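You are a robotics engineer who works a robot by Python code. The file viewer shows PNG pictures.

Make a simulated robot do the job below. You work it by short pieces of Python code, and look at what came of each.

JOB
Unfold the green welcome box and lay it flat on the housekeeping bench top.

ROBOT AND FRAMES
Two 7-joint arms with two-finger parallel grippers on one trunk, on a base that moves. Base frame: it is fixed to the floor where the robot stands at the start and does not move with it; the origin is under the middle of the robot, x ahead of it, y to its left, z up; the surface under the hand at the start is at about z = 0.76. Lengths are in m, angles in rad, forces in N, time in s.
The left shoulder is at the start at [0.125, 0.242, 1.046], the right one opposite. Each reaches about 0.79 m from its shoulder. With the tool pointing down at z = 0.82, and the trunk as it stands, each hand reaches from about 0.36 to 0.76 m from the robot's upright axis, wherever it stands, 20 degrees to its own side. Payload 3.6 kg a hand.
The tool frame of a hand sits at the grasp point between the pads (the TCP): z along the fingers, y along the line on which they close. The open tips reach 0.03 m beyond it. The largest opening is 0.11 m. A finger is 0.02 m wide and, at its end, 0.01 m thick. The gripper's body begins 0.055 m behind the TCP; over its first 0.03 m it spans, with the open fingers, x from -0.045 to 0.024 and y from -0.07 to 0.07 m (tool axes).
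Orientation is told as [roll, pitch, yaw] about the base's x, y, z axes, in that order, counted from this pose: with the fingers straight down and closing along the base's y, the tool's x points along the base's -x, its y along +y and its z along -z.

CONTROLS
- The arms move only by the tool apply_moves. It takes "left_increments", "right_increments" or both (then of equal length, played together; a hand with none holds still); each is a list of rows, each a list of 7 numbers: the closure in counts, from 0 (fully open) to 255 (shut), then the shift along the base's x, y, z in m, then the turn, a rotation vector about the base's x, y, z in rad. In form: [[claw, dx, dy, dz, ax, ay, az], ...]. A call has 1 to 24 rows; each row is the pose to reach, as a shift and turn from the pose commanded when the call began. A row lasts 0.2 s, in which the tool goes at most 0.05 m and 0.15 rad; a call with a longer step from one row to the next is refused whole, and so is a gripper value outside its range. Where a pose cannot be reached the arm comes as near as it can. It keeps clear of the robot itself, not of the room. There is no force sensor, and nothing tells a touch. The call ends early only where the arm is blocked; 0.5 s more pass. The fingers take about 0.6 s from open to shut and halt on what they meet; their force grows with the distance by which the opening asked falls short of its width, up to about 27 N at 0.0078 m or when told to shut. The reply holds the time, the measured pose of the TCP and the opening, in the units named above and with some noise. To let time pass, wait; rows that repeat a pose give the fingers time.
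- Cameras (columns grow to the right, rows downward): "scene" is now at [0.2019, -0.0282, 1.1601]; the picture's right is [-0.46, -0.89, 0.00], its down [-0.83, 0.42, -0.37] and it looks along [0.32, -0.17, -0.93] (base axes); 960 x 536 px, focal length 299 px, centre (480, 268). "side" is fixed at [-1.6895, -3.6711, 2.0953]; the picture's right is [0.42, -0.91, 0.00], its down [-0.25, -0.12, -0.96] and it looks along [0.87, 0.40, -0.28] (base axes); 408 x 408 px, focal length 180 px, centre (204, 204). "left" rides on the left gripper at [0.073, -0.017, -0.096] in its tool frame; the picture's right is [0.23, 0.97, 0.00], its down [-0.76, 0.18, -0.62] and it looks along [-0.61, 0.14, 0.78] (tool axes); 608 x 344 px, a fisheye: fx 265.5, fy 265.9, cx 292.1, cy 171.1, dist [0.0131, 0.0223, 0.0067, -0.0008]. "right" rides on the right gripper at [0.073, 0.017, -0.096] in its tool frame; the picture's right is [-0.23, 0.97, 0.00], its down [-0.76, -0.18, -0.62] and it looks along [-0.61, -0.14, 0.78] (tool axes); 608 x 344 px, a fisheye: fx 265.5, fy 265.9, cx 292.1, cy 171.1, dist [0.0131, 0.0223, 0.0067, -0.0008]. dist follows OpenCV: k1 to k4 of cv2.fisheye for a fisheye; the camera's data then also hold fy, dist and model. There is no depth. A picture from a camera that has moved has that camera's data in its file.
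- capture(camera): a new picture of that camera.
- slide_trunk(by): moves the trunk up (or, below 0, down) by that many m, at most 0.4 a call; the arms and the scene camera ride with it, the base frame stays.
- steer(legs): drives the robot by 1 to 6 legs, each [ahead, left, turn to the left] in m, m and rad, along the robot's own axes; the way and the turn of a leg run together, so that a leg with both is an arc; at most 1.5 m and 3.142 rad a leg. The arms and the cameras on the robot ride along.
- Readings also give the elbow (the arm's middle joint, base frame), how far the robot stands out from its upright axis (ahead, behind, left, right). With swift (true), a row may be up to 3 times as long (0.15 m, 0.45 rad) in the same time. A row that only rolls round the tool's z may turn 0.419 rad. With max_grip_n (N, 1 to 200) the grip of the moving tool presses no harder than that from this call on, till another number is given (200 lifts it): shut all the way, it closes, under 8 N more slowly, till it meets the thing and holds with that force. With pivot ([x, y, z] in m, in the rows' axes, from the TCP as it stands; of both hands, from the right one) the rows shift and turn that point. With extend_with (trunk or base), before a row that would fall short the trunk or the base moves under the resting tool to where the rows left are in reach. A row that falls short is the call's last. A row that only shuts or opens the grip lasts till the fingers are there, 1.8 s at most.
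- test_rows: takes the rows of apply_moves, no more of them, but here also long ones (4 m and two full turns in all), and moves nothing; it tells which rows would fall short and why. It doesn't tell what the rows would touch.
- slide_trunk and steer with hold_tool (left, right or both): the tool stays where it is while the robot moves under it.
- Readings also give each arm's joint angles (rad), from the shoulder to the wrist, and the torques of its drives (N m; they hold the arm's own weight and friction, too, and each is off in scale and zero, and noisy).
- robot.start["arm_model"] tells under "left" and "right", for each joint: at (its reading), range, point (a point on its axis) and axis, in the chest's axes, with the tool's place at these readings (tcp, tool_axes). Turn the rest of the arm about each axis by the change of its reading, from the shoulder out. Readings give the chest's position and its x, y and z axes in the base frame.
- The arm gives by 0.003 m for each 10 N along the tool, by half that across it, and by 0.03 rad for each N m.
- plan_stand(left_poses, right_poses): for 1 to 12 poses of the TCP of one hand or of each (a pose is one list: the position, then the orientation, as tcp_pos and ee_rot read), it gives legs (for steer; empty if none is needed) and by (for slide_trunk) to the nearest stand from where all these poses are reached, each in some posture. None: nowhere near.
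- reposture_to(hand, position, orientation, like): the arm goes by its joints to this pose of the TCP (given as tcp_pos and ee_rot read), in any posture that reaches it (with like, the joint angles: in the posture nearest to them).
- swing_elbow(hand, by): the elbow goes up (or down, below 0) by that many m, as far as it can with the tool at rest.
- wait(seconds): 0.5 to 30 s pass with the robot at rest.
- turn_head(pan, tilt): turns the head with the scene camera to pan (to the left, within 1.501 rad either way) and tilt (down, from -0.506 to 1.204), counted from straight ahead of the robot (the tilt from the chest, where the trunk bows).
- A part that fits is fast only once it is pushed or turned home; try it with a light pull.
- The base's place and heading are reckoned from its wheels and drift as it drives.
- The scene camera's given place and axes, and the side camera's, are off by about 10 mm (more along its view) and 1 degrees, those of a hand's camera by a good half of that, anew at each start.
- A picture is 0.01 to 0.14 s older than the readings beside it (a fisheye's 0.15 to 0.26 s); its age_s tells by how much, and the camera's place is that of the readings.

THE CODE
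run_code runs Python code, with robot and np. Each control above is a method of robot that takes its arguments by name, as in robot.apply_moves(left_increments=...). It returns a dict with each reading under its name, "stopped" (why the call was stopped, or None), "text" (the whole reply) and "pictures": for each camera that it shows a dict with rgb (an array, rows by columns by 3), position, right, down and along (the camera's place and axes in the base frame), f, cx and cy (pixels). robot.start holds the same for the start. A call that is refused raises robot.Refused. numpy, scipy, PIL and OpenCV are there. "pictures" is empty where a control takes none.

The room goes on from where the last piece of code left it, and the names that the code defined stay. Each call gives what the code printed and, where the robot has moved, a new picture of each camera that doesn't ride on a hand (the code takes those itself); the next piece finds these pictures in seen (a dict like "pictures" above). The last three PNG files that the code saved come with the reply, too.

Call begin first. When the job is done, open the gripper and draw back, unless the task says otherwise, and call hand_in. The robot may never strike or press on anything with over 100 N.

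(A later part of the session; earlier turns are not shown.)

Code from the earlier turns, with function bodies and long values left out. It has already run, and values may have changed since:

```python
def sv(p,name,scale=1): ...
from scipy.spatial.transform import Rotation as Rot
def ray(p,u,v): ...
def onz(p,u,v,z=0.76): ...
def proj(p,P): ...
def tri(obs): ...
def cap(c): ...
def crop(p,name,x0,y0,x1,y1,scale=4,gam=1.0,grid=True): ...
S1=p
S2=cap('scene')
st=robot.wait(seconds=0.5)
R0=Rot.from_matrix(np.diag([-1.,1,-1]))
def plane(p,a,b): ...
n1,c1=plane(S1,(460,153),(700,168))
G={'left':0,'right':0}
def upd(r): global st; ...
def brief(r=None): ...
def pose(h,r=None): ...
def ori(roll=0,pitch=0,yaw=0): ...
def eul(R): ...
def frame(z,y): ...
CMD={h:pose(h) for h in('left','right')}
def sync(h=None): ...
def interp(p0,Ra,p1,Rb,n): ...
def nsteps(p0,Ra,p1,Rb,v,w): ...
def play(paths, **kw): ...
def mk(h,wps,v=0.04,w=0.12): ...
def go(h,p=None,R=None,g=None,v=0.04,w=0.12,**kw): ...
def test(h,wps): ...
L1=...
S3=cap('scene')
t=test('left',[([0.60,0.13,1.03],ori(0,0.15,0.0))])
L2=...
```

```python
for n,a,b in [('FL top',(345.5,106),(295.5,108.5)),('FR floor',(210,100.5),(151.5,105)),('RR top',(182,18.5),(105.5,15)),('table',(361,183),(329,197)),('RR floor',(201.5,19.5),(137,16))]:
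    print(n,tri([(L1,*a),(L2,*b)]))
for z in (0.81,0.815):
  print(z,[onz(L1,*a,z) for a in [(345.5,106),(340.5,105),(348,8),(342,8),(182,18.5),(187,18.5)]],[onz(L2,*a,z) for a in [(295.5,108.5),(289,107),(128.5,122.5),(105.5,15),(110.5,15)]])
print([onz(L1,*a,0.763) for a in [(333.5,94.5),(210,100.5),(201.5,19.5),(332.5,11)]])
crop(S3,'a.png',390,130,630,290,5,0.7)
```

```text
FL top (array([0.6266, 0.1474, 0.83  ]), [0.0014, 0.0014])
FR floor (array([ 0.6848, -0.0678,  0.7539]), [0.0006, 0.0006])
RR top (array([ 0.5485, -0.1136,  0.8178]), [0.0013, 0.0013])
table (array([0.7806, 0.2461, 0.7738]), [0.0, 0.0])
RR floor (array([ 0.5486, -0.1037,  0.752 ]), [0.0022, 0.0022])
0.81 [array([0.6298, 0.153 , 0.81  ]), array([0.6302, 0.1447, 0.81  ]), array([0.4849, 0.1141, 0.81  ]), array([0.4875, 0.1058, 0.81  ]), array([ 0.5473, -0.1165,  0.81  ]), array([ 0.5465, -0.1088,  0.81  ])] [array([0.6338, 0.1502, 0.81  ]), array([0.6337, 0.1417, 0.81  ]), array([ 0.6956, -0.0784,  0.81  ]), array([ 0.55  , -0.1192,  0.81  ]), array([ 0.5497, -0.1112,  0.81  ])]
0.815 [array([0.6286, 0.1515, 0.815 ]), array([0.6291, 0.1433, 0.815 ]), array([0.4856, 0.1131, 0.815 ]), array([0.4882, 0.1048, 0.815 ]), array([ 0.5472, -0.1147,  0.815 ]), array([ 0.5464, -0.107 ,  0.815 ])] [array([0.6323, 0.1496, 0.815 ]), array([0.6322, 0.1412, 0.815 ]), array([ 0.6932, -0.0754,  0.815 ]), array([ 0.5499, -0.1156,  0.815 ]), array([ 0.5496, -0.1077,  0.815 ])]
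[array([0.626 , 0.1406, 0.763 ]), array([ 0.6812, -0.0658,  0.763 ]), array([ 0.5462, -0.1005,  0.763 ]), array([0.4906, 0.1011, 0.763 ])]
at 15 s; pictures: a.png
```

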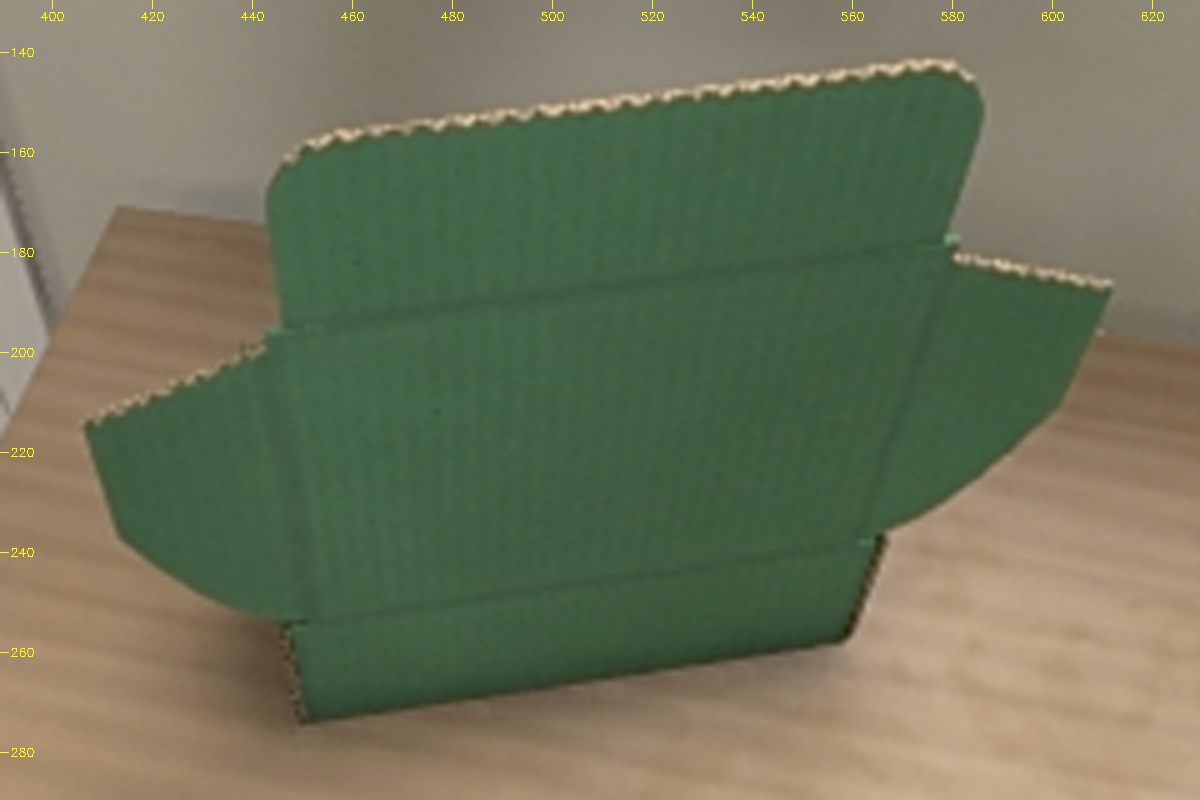

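```python
AM=robot.start['arm_model']
def fk(h,q,r=None):
    r=r or st; m=AM[h]
    C=np.array(r['chest axes']).T; c=np.array(r['chest position'])
    Rm=np.eye(3); t=np.zeros(3); pts=[]
    for i in range(7):
        a=np.array(m['axis'][i]);a=a/np.linalg.norm(a);p=np.array(m['point'][i])
        pts.append(c+C@(Rm@p+t))
        Ri=Rot.from_rotvec(a*(q[i]-m['at'][i])).as_matrix()
        t=Rm@(p-Ri@p)+t; Rm=Rm@Ri
    return c+C@(Rm@np.array(m['tcp'])+t), Rot.from_matrix(C@Rm@np.array(m['tool_axes']).T), np.array(pts)
for h in('left','right'):
    p,R,pts=fk(h,st[h+'_joint angles']); print(p,eul(R),pose(h)[0],pts[3],st[h+'_elbow'])
from scipy.optimize import least_squares
def ik(h,p,R,q0,elbow=None,r=None):
    lo,hi=np.array(AM[h]['range']).T
    def f(q):
        pp,RR,pts=fk(h,q,r)
        e=[*(pp-p)*10,*(RR*R.inv()).as_rotvec()*2]
        e+=list((pts[3]-elbow)*0.1) if elbow is not None else list((q-q0)*0.003)
        return e
    s=least_squares(f,np.clip(q0,lo+.011,hi-.011),bounds=(lo+.01,hi-.01))
    pp,RR,pts=fk(h,s.x,r)
    return s.x,np.linalg.norm(pp-p)+0.2*(RR*R.inv()).magnitude(),pts[3]
def iks(h,p,R,elbow,n=14,r=None):
    lo,hi=np.array(AM[h]['range']).T; out=[]; rng=np.random.default_rng(0)
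    for i in range(n):
        q0=np.array(st[h+'_joint angles']); q0[4:]=rng.uniform(lo[4:],hi[4:])
        q,e,el=ik(h,np.array(p),R,q0,np.array(elbow),r)
        if e<0.002 and not any(np.abs(q-o[0]).max()<0.3 for o in out): out.append((q,el))
    return out
for h,s in(('left',1),('right',-1)):
    for yaw in(0,-1.3,1.3):
        print(h,yaw)
        for q,el in iks(h,[0.45,0.1*s,0.92],ori(0,0,yaw),[0.25,0.42*s,1.15]): print('  ',q.round(2),el.round(2))
```

```text
[0.596  0.1306 1.0304] [0.0001 0.144  0.0044] [0.5974 0.1305 1.03  ] [0.3883 0.298  1.1947] [0.3898, 0.3, 1.1931]
[ 0.3982 -0.2565  1.1301] [ 0.0007 -0.0023 -0.0016] [ 0.4001 -0.2566  1.1302] [ 0.2459 -0.4915  1.2452] [0.2465, -0.4904, 1.2452]
left 0
   [ 1.72  0.53 -1.66  1.91  2.06 -1.79  1.93] [0.37 0.38 1.14]
   [ 1.72  0.53 -1.66  1.91 -2.19  1.79 -2.32] [0.37 0.38 1.14]
left -1.3
   [ 1.72  0.53 -1.66  1.91 -2.19  1.79  2.66] [0.37 0.38 1.14]
   [ 1.72  0.53 -1.66  1.91  2.06 -1.79  0.63] [0.37 0.38 1.14]
left 1.3
   [ 1.61  0.54 -1.53  1.91  2.07 -1.93 -2.99] [0.36 0.38 1.11]
   [ 1.72  0.53 -1.66  1.91 -2.19  1.79 -1.02] [0.37 0.38 1.14]
   [ 2.13  0.4  -2.16  1.91  2.14 -1.26  2.99] [0.36 0.34 1.24]
right 0
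   [ 1.72  0.54 -1.66  1.91 -2.19  1.79 -2.32] [ 0.37 -0.38  1.14]
   [ 1.72  0.54 -1.66  1.91  2.06 -1.79  1.93] [ 0.37 -0.38  1.14]
right -1.3
   [ 1.6   0.54 -1.53  1.91  2.07 -1.93 -2.99] [ 0.36 -0.38  1.11]
   [ 1.72  0.54 -1.66  1.91 -2.19  1.79 -1.02] [ 0.37 -0.38  1.14]
   [ 2.12  0.41 -2.15  1.91  2.13 -1.26  2.99] [ 0.36 -0.34  1.24]
right 1.3
   [ 1.72  0.54 -1.66  1.91 -2.19  1.79  2.66] [ 0.37 -0.38  1.14]
   [ 1.72  0.54 -1.66  1.91  2.06 -1.79  0.63] [ 0.37 -0.38  1.14]
at 15 s; pictures: none, as the robot has not moved
```

```python
upd(robot.slide_trunk(by=-0.07,hold_tool='both')); sync(); brief(); print(st['chest position'],st['left_elbow'])
BC=np.array([0.589,0.018,0.0]); BY=np.radians(15.3)
def ax(yaw=None):
    yaw=BY if yaw is None else yaw
    return np.array([np.cos(yaw),np.sin(yaw),0]),np.array([-np.sin(yaw),np.cos(yaw),0]),np.array([0,0,1.])
def B(a,b,z):
    u,v,Z=ax(); return BC+a*u+b*v+z*Z
u,v,Z=ax(); tl=np.radians(25)
Rg=frame(-(np.sin(tl)*v+np.cos(tl)*Z),u); print(eul(Rg))
t=test('left',[(B(0.074,0.09,0.98),Rg),(B(0.074,0.05,0.88),Rg),(B(0.074,0.035,0.815),Rg)])
if 'short' not in t:
    go('left',B(0.074,0.09,0.98),Rg,g=130); brief(); print(st['left_elbow'])
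    L3=cap('left'); crop(L3,'a.png',0,0,608,344,2,0.7)
```

```text
t 16.6 stopped None
  left [0.5969, 0.1308, 1.0302] [0.001, 0.145, 0.004] w 0.1099 q [2.138, 0.318, -1.649, 1.094, 2.77, -2.299, 1.651]
  right [0.4001, -0.2567, 1.1305] [-0.001, -0.002, -0.004] w 0.1099 q [2.56, 0.981, -1.606, 1.988, -1.899, 2.459, -2.985]
[0.093, -0.0001, 1.0823] [0.4038, 0.3082, 1.1674]
[ 0.     -0.4363 -1.3038]
every row is in reach
t 19.5 stopped None
  left [0.6383, 0.1241, 0.9793] [0.001, -0.434, -1.305] w 0.0543 q [1.634, 0.454, -0.953, 1.318, 2.138, -2.021, 0.161]
  right [0.4, -0.2561, 1.1305] [0.0, -0.002, -0.004] w 0.1099 q [2.567, 0.979, -1.604, 1.986, -1.897, 2.464, -2.986]
[0.3983, 0.3578, 1.0357]
at 20 s; pictures: scene, side, a.png
```

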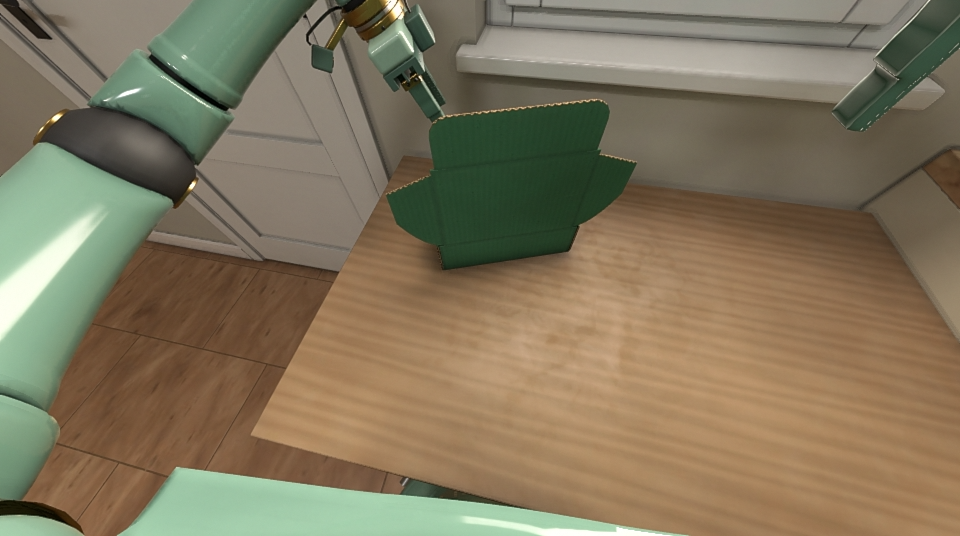

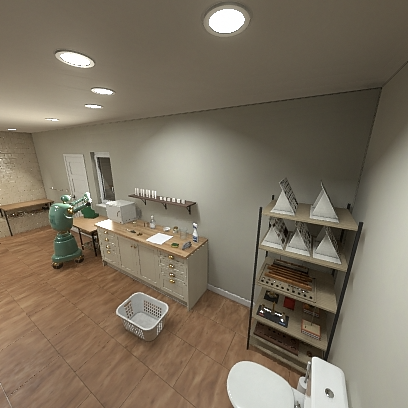

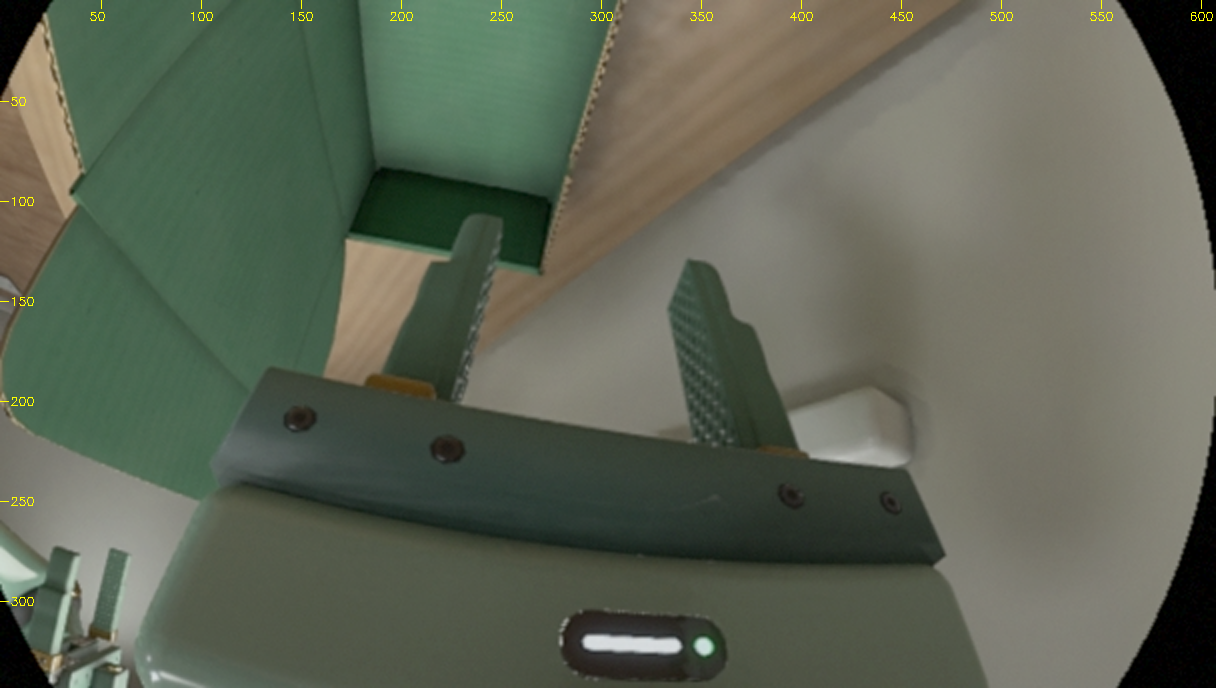

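```python
go('left',B(0.074,0.05,0.875),Rg); brief(); print(st['left_elbow'])
upd(robot.wait(seconds=0.5))
L4=cap('left'); crop(L4,'a.png',0,0,608,344,2,0.7); crop(L4,'b.png',130,60,330,220,6,0.5)
```

```text
dev left [-0.0027  0.0022 -0.0025] 0.005
t 20.6 stopped None
  left [0.6445, 0.088, 0.8725] [0.001, -0.432, -1.305] w 0.0543 q [1.436, 0.361, -0.96, 1.274, 1.862, -1.813, 0.01]
  right [0.4, -0.2557, 1.1297] [0.0, -0.002, -0.004] w 0.1099 q [2.567, 0.979, -1.604, 1.986, -1.897, 2.464, -2.986]
[0.3941, 0.3277, 0.9737]
at 21 s; pictures: scene, side, a.png, b.png
```

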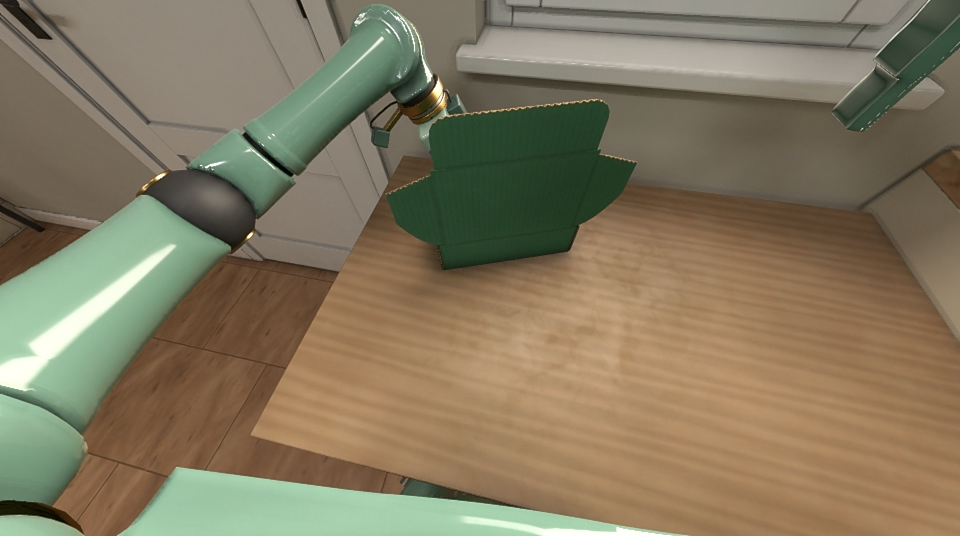

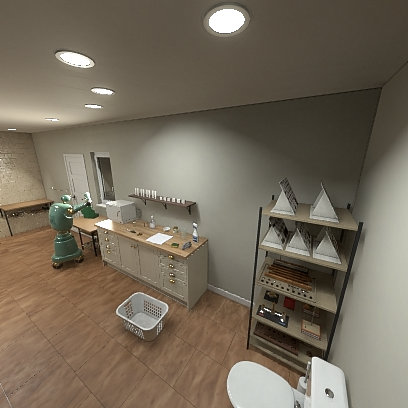

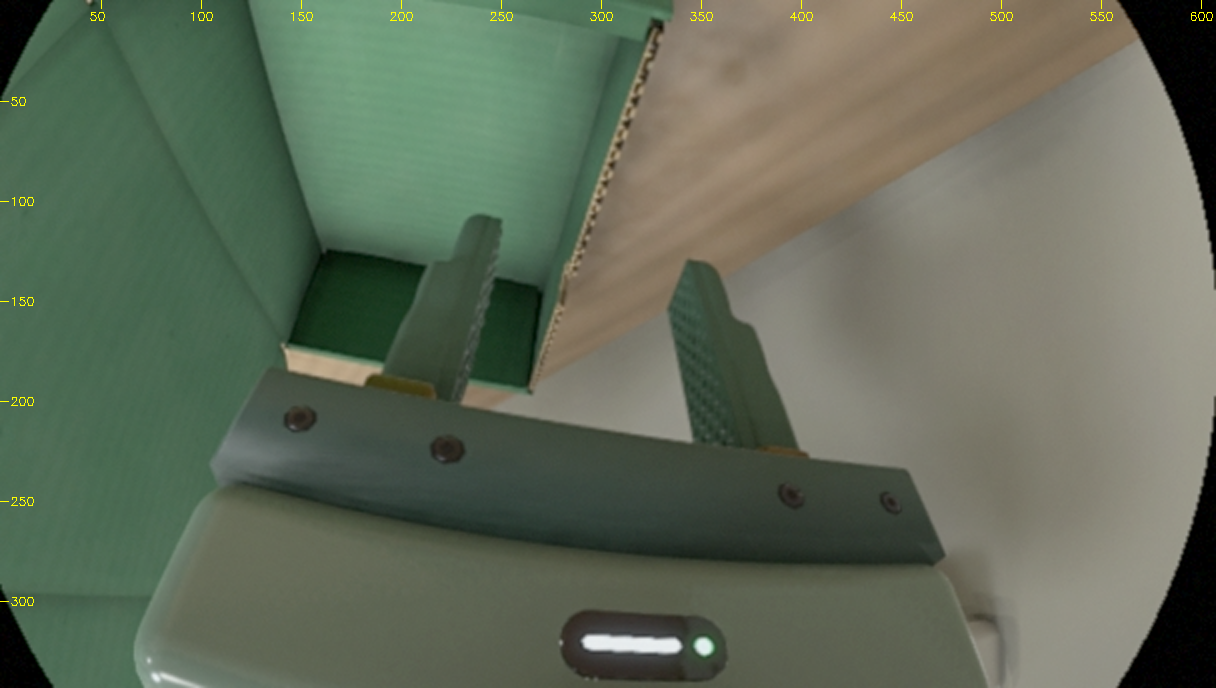

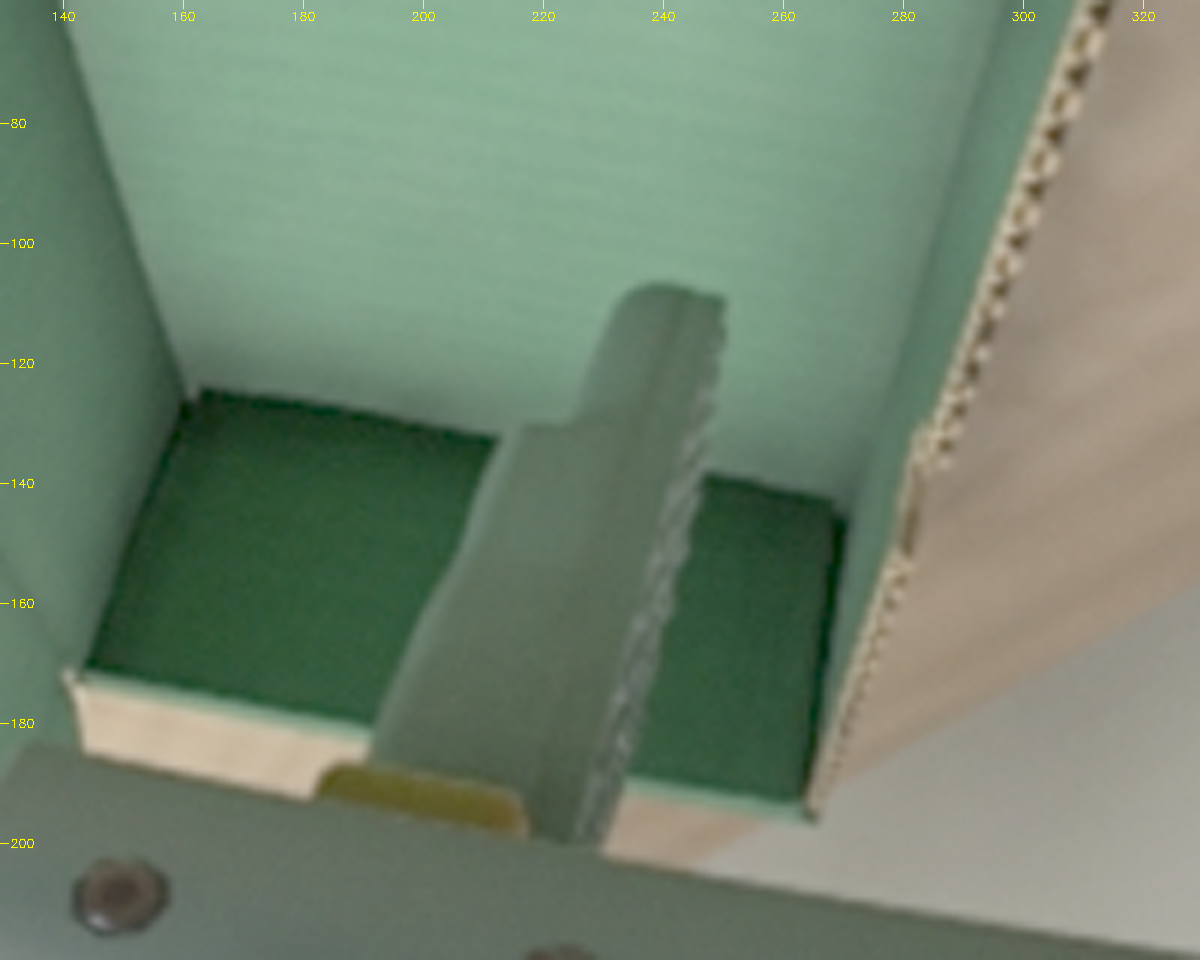

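```python
for n,obs in [('FL top',[(L1,345.5,106),(L2,295.5,108.5),(L4,336,11)]),('FR top',[(L2,128.5,122.5),(L3,271,137),(L4,265.5,196.5)]),('RR top',[(L1,182,18.5),(L2,105.5,15),(L3,172.5,119.5),(L4,141,174)]),('RR floor',[(L1,201.5,19.5),(L2,137,16),(L3,189,83),(L4,163,124)]),('FR floor',[(L1,210,100.5),(L2,151.5,105),(L3,274,98),(L4,268.5,143)])]:
    X,e=tri(obs); u,v,Z=ax(); print(n,X,e,'uv',(X-BC)@u,(X-BC)@v)
```

```text
FL top [0.6264 0.1459 0.8378] [0.0031, 0.0011, 0.0034] uv 0.06978826818846834 0.11354568995098797
FR top [ 0.6878 -0.0682  0.8295] [0.0017, 0.003, 0.0017] uv 0.07259947018525856 -0.10922528959713722
RR top [ 0.5494 -0.109   0.8282] [0.0026, 0.0023, 0.0024, 0.0014] uv -0.07169493785432783 -0.11203212598536892
RR floor [ 0.5513 -0.1007  0.7619] [0.0051, 0.0025, 0.0025, 0.0043] uv -0.0677106486951759 -0.10458883080363328
FR floor [ 0.6813 -0.0646  0.7644] [0.0011, 0.0017, 0.0014, 0.0006] uv 0.06719600187984374 -0.10397688623051048
at 21 s; pictures: none, as the robot has not moved
```

```python
go('left',B(0.073,0.035,0.82),Rg,v=0.025)
go('left',g=255,max_grip_n=12); upd(robot.wait(seconds=0.5)); brief()
L5=cap('left'); crop(L5,'a.png',0,0,608,344,2,0.7)
sol=iks('right',[0.36,-0.42,1.15],ori(0,0,0),[0.15,-0.5,1.15]); print(sol)
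```

```text
dev left [ 0.0025  0.0019 -0.0004] 0.005
t 25.9 stopped None
  left [0.6518, 0.0704, 0.8201] [0.001, -0.434, -1.308] w 0.0028 q [1.363, 0.291, -0.965, 1.168, 1.74, -1.703, -0.106]
  right [0.3997, -0.2558, 1.1296] [0.0, -0.002, -0.004] w 0.1099 q [2.567, 0.979, -1.604, 1.986, -1.897, 2.464, -2.986]
[]
at 26 s; pictures: scene, side, a.png
```

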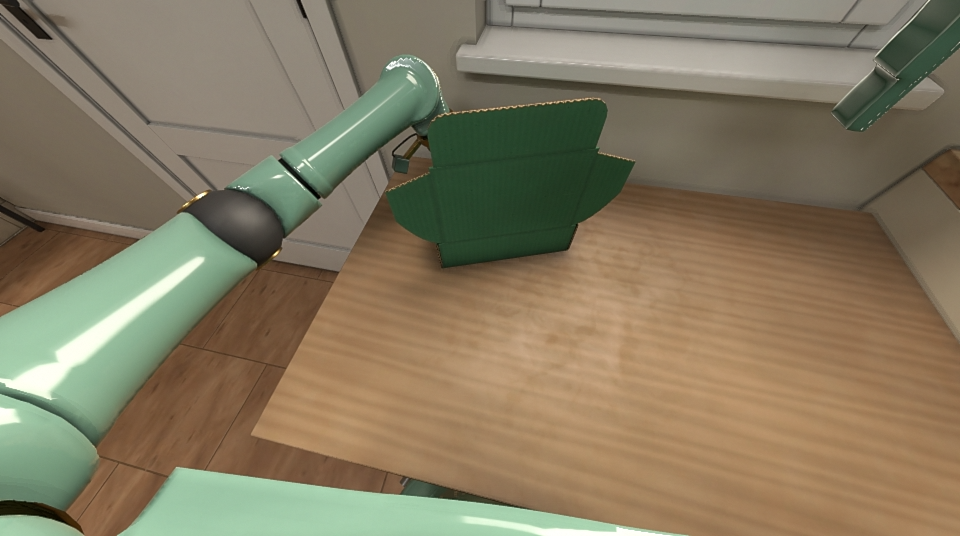

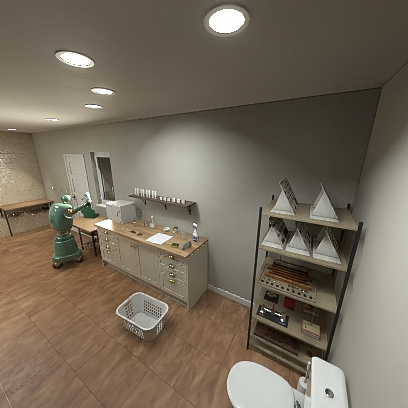

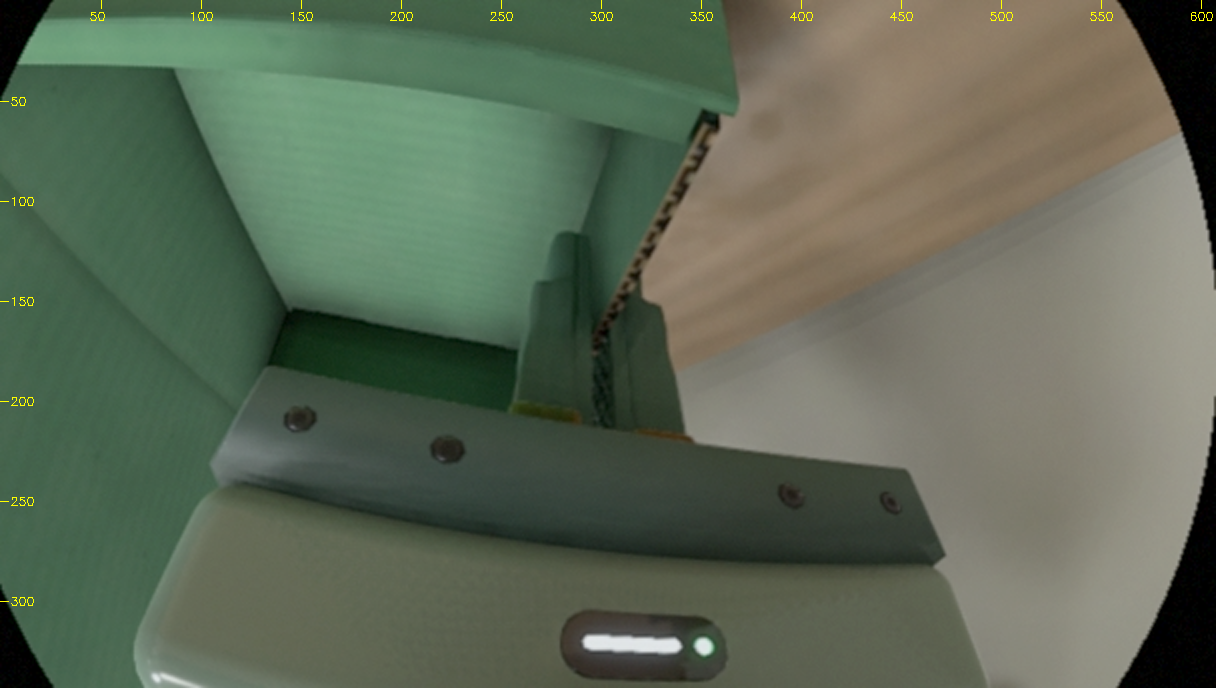

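```python
def boxpath(h,c1,dyaw,n,lift=0.002):
    p0,Ra=CMD[h]; out=[]
    for i in range(1,n+1):
        s=i/n; Rz=Rot.from_rotvec([0,0,dyaw*s]); c=BC+(np.array([*c1,0])-BC)*s
        out.append((c+Rz.apply(p0-BC)+np.array([0,0,lift if i<n else 0]),Rz*Ra,G[h]))
    return out
dy=np.radians(80); P=boxpath('left',(0.46,0.0),dy,24)
t=test('left',P)
if 'short' not in t:
    play({'left':P}); BC=np.array([0.46,0,0]); BY+=dy; brief()
```

```text
every row is in reach
t 31.0 stopped None
  left [0.4186, 0.0681, 0.8202] [0.0, -0.44, 0.088] w 0.0029 q [1.37, 0.429, -1.475, 2.297, 1.67, -2.416, 2.705]
  right [0.3998, -0.2559, 1.1296] [0.0, -0.002, -0.004] w 0.1099 q [2.566, 0.979, -1.604, 1.986, -1.897, 2.463, -2.985]
at 31 s; pictures: scene, side
```

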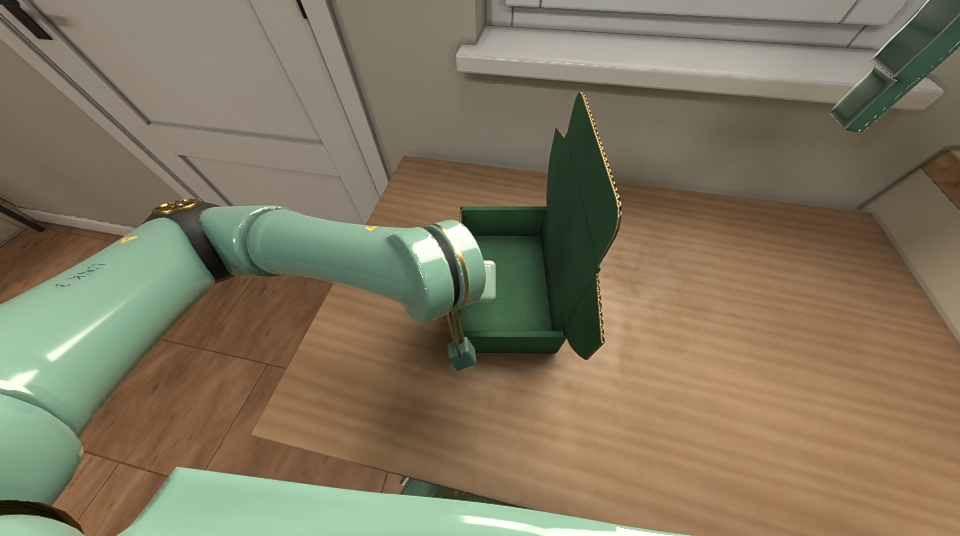

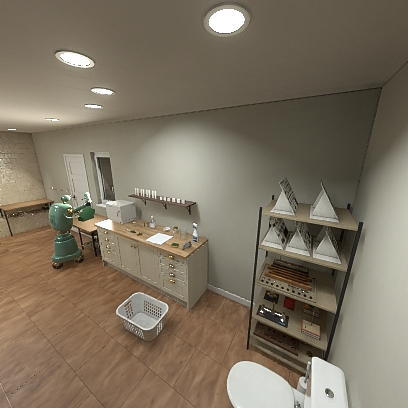

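```python
go('left',g=150)
p,R=CMD['left']
go('left',p+[0,0,0.09])
u,v,Z=ax()
Rs=frame(-Z,-v); print(eul(Rs))
go('left',B(0.10,-0.06,0.90),Rs,g=60); upd(robot.wait(seconds=0.5)); brief()
L6=cap('left'); crop(L6,'a.png',0,0,608,344,2,0.7)
S4=cap('scene')
```

```text
[ 0.      0.     -1.4783]
t 36.5 stopped None
  left [0.5111, 0.1058, 0.899] [0.004, 0.001, -1.482] w 0.0841 q [1.541, 0.463, -1.157, 1.796, 2.299, -2.435, 0.698]
  right [0.3999, -0.2558, 1.1296] [0.0, -0.002, -0.004] w 0.1099 q [2.567, 0.979, -1.604, 1.986, -1.897, 2.464, -2.986]
at 37 s; pictures: scene, side, a.png
```

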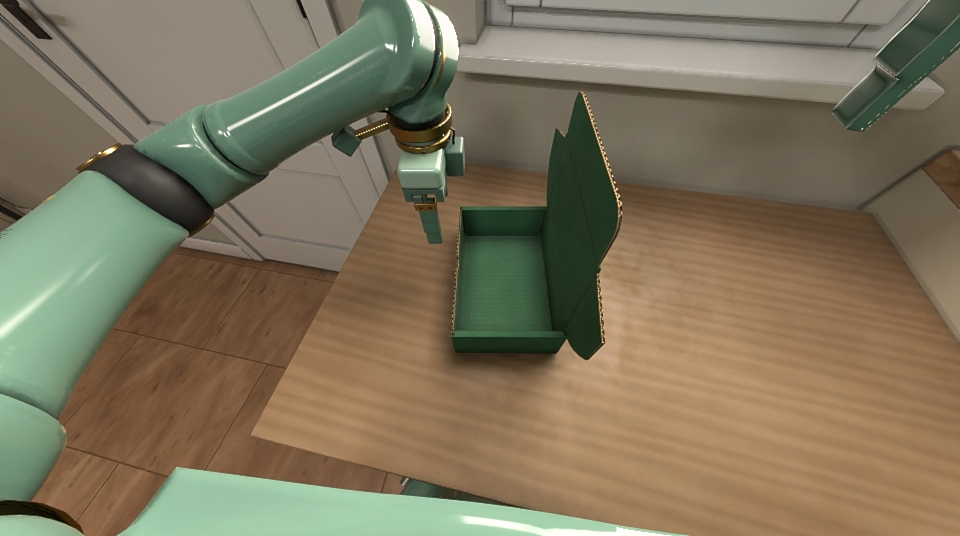

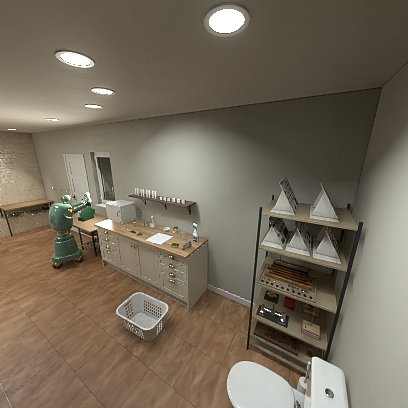

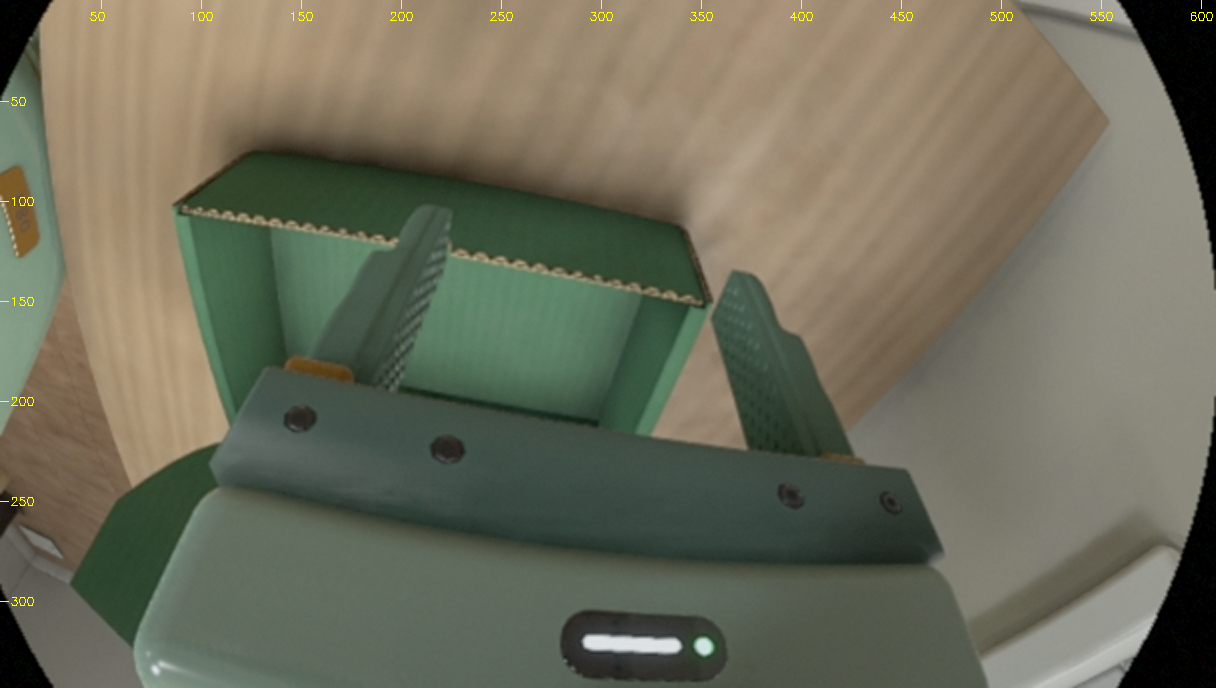

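```python
print([( (onz(L6,*a,0.825)-BC)@u,(onz(L6,*a,0.825)-BC)@v) for a in [(86,103),(355,152)]],[( (onz(L6,*a,0.76)-BC)@u,(onz(L6,*a,0.76)-BC)@v) for a in [(124,75),(342,113)]])
go('left',B(0.06,-0.11,0.865),Rs,g=130); upd(robot.wait(seconds=0.5)); brief()
L7=cap('left'); crop(L7,'a.png',0,0,608,344,2,0.7); crop(L7,'b.png',220,20,400,200,6,0.55)
```

```text
[(np.float64(0.07463209754021208), np.float64(0.10549286932340995)), (np.float64(0.07198511752719908), np.float64(-0.1192426209990157))] [(np.float64(0.07507553988450066), np.float64(0.10572565946784401)), (np.float64(0.07403037505024783), np.float64(-0.11862040820785891))]
t 38.4 stopped None
  left [0.5648, 0.07, 0.8631] [-0.006, 0.002, -1.48] w 0.0537 q [1.461, 0.267, -1.093, 1.477, 2.084, -2.417, 0.499]
  right [0.3993, -0.2567, 1.1296] [0.0, -0.002, -0.004] w 0.1099 q [2.567, 0.981, -1.606, 1.986, -1.899, 2.466, -2.988]
at 38 s; pictures: scene, side, a.png, b.png
```

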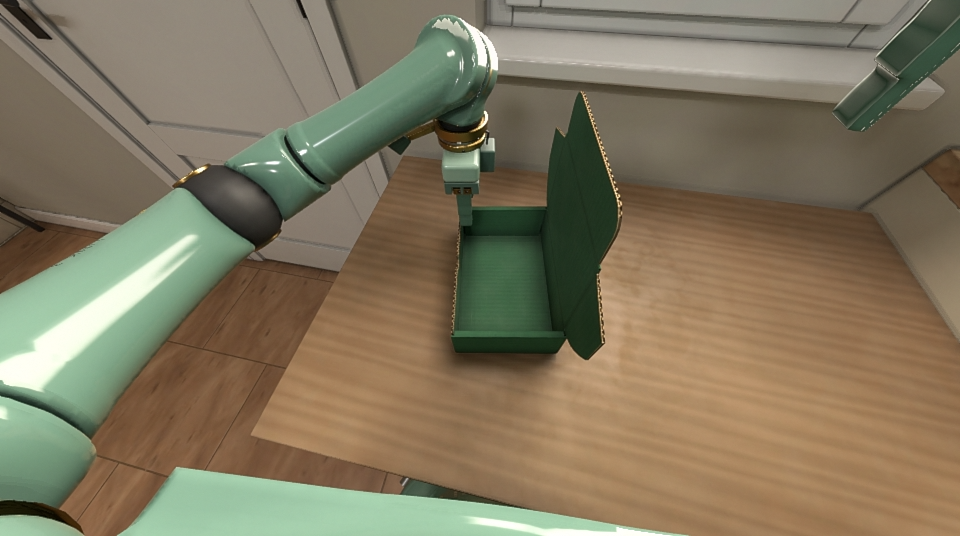

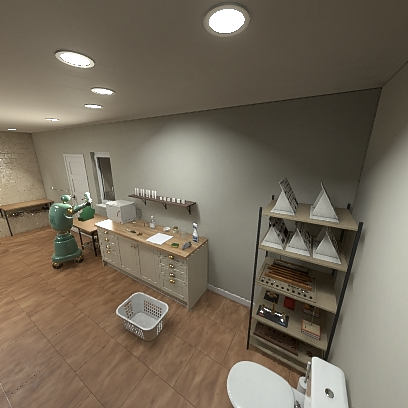

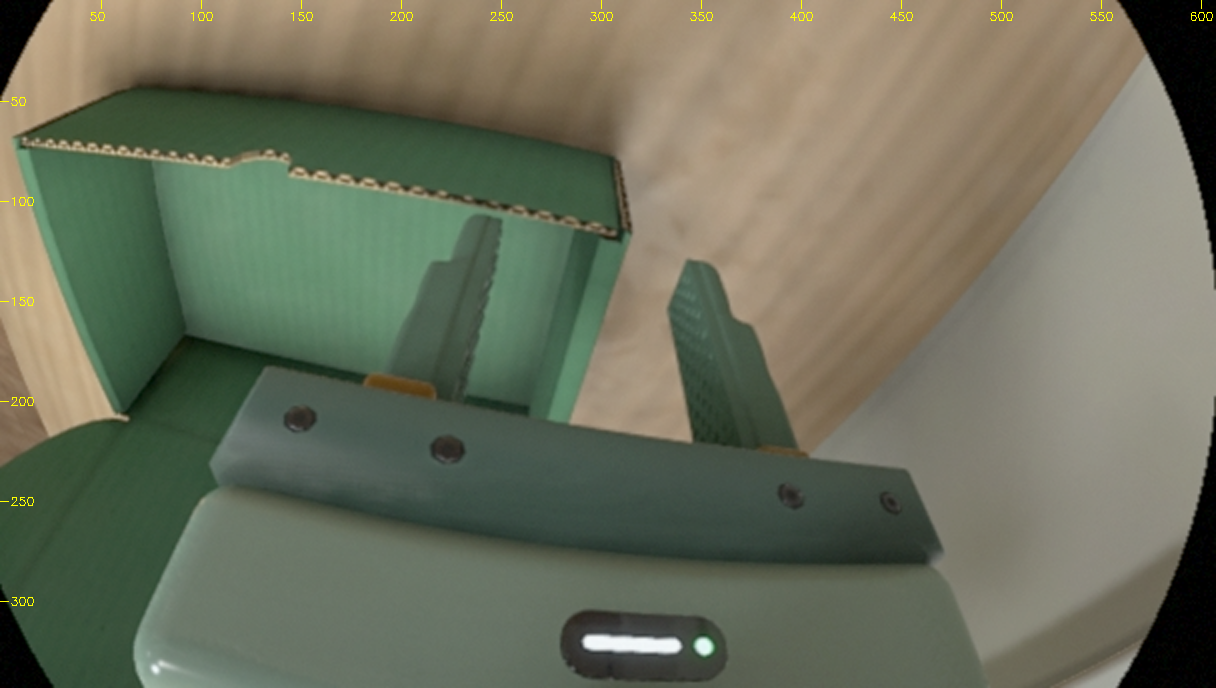

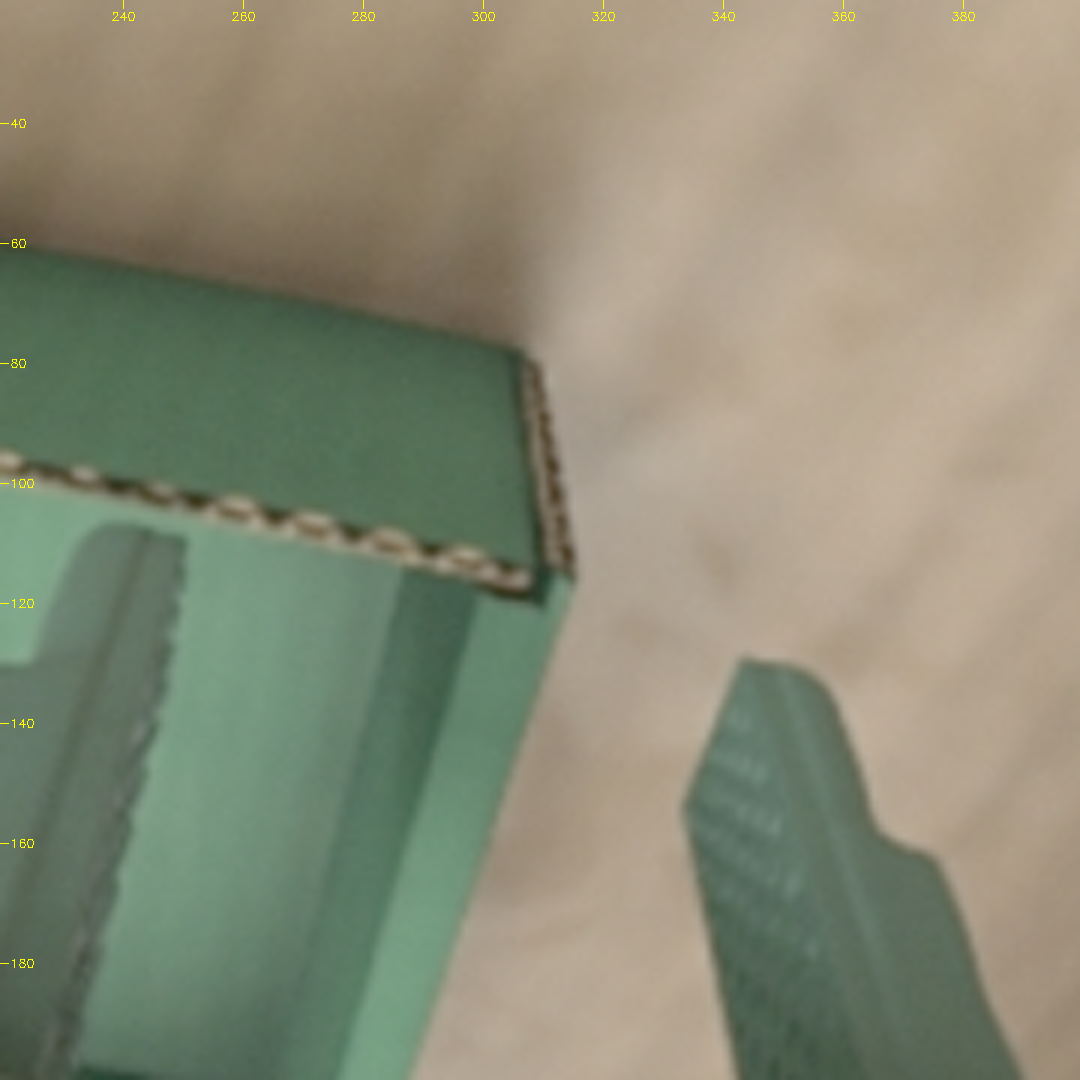

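```python
go('left',B(0.025,-0.112,0.865),Rs)
go('left',B(0.025,-0.112,0.822),Rs,v=0.02)
go('left',g=255,max_grip_n=10); upd(robot.wait(seconds=0.5)); brief()
L8=cap('left'); crop(L8,'a.png',0,0,608,344,2,0.7)
dy=np.radians(174.7)-BY; P=boxpath('left',(0.41,-0.02),dy,24)
t=test('left',P)
```

```text
t 44.3 stopped None
  left [0.5702, 0.034, 0.8214] [-0.001, 0.004, -1.48] w 0.0092 q [1.368, 0.133, -1.066, 1.339, 1.869, -2.34, 0.394]
  right [0.3993, -0.2567, 1.1296] [0.0, -0.002, -0.004] w 0.1099 q [2.564, 0.981, -1.606, 1.988, -1.897, 2.461, -2.985]
every row is in reach
at 44 s; pictures: scene, side, a.png
```

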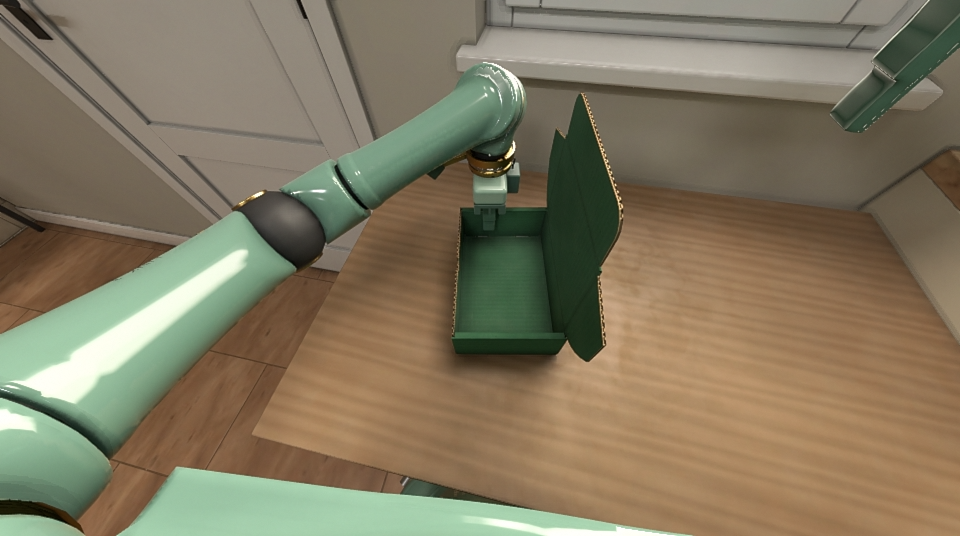

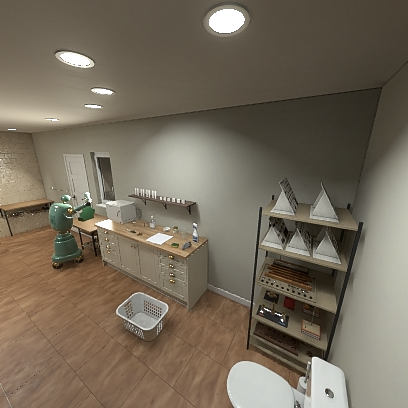

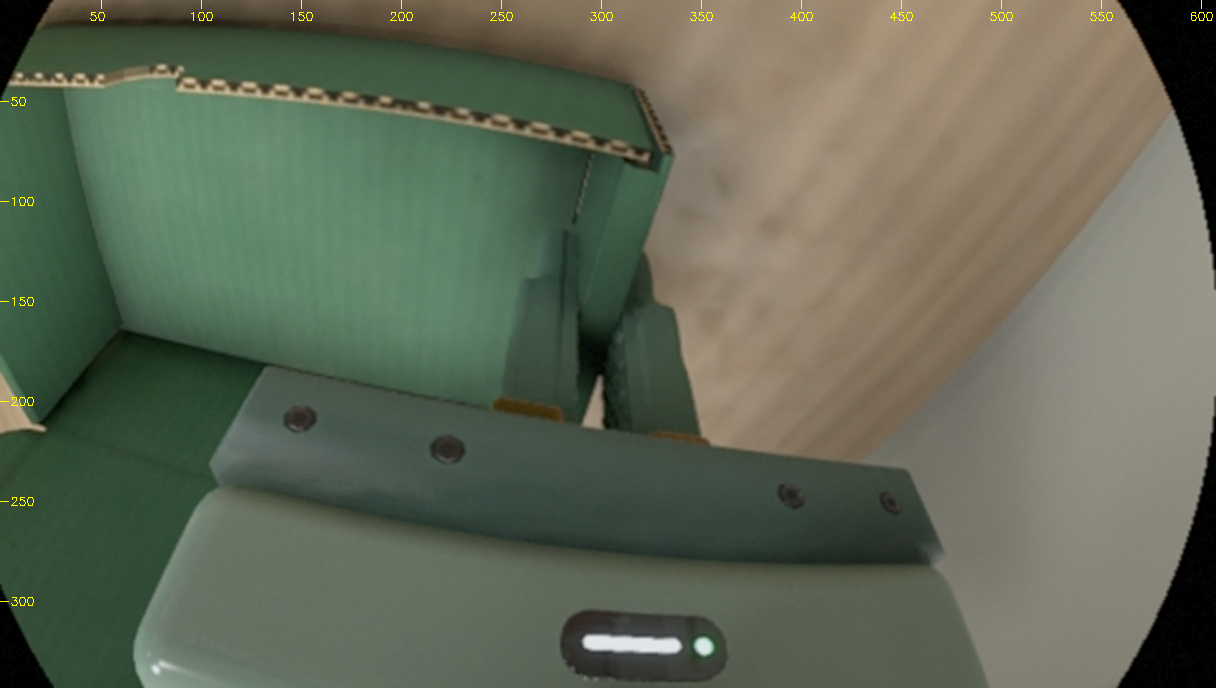

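```python
crop(L8,'a.png',250,30,360,150,9,0.6)
play({'left':P}); BC=np.array([0.41,-0.02,0]); BY+=dy; brief()
upd(robot.wait(seconds=0.5)); L9=cap('left'); crop(L9,'b.png',0,0,608,344,2,0.7)
```

```text
t 49.6 stopped None
  left [0.3956, 0.0934, 0.821] [0.002, 0.0, -0.095] w 0.0092 q [1.485, 0.553, -1.44, 2.194, 2.016, -2.098, 2.225]
  right [0.3993, -0.2567, 1.1296] [0.0, -0.002, -0.004] w 0.1099 q [2.569, 0.981, -1.606, 1.984, -1.899, 2.466, -2.988]
at 50 s; pictures: scene, side, a.png, b.png
```

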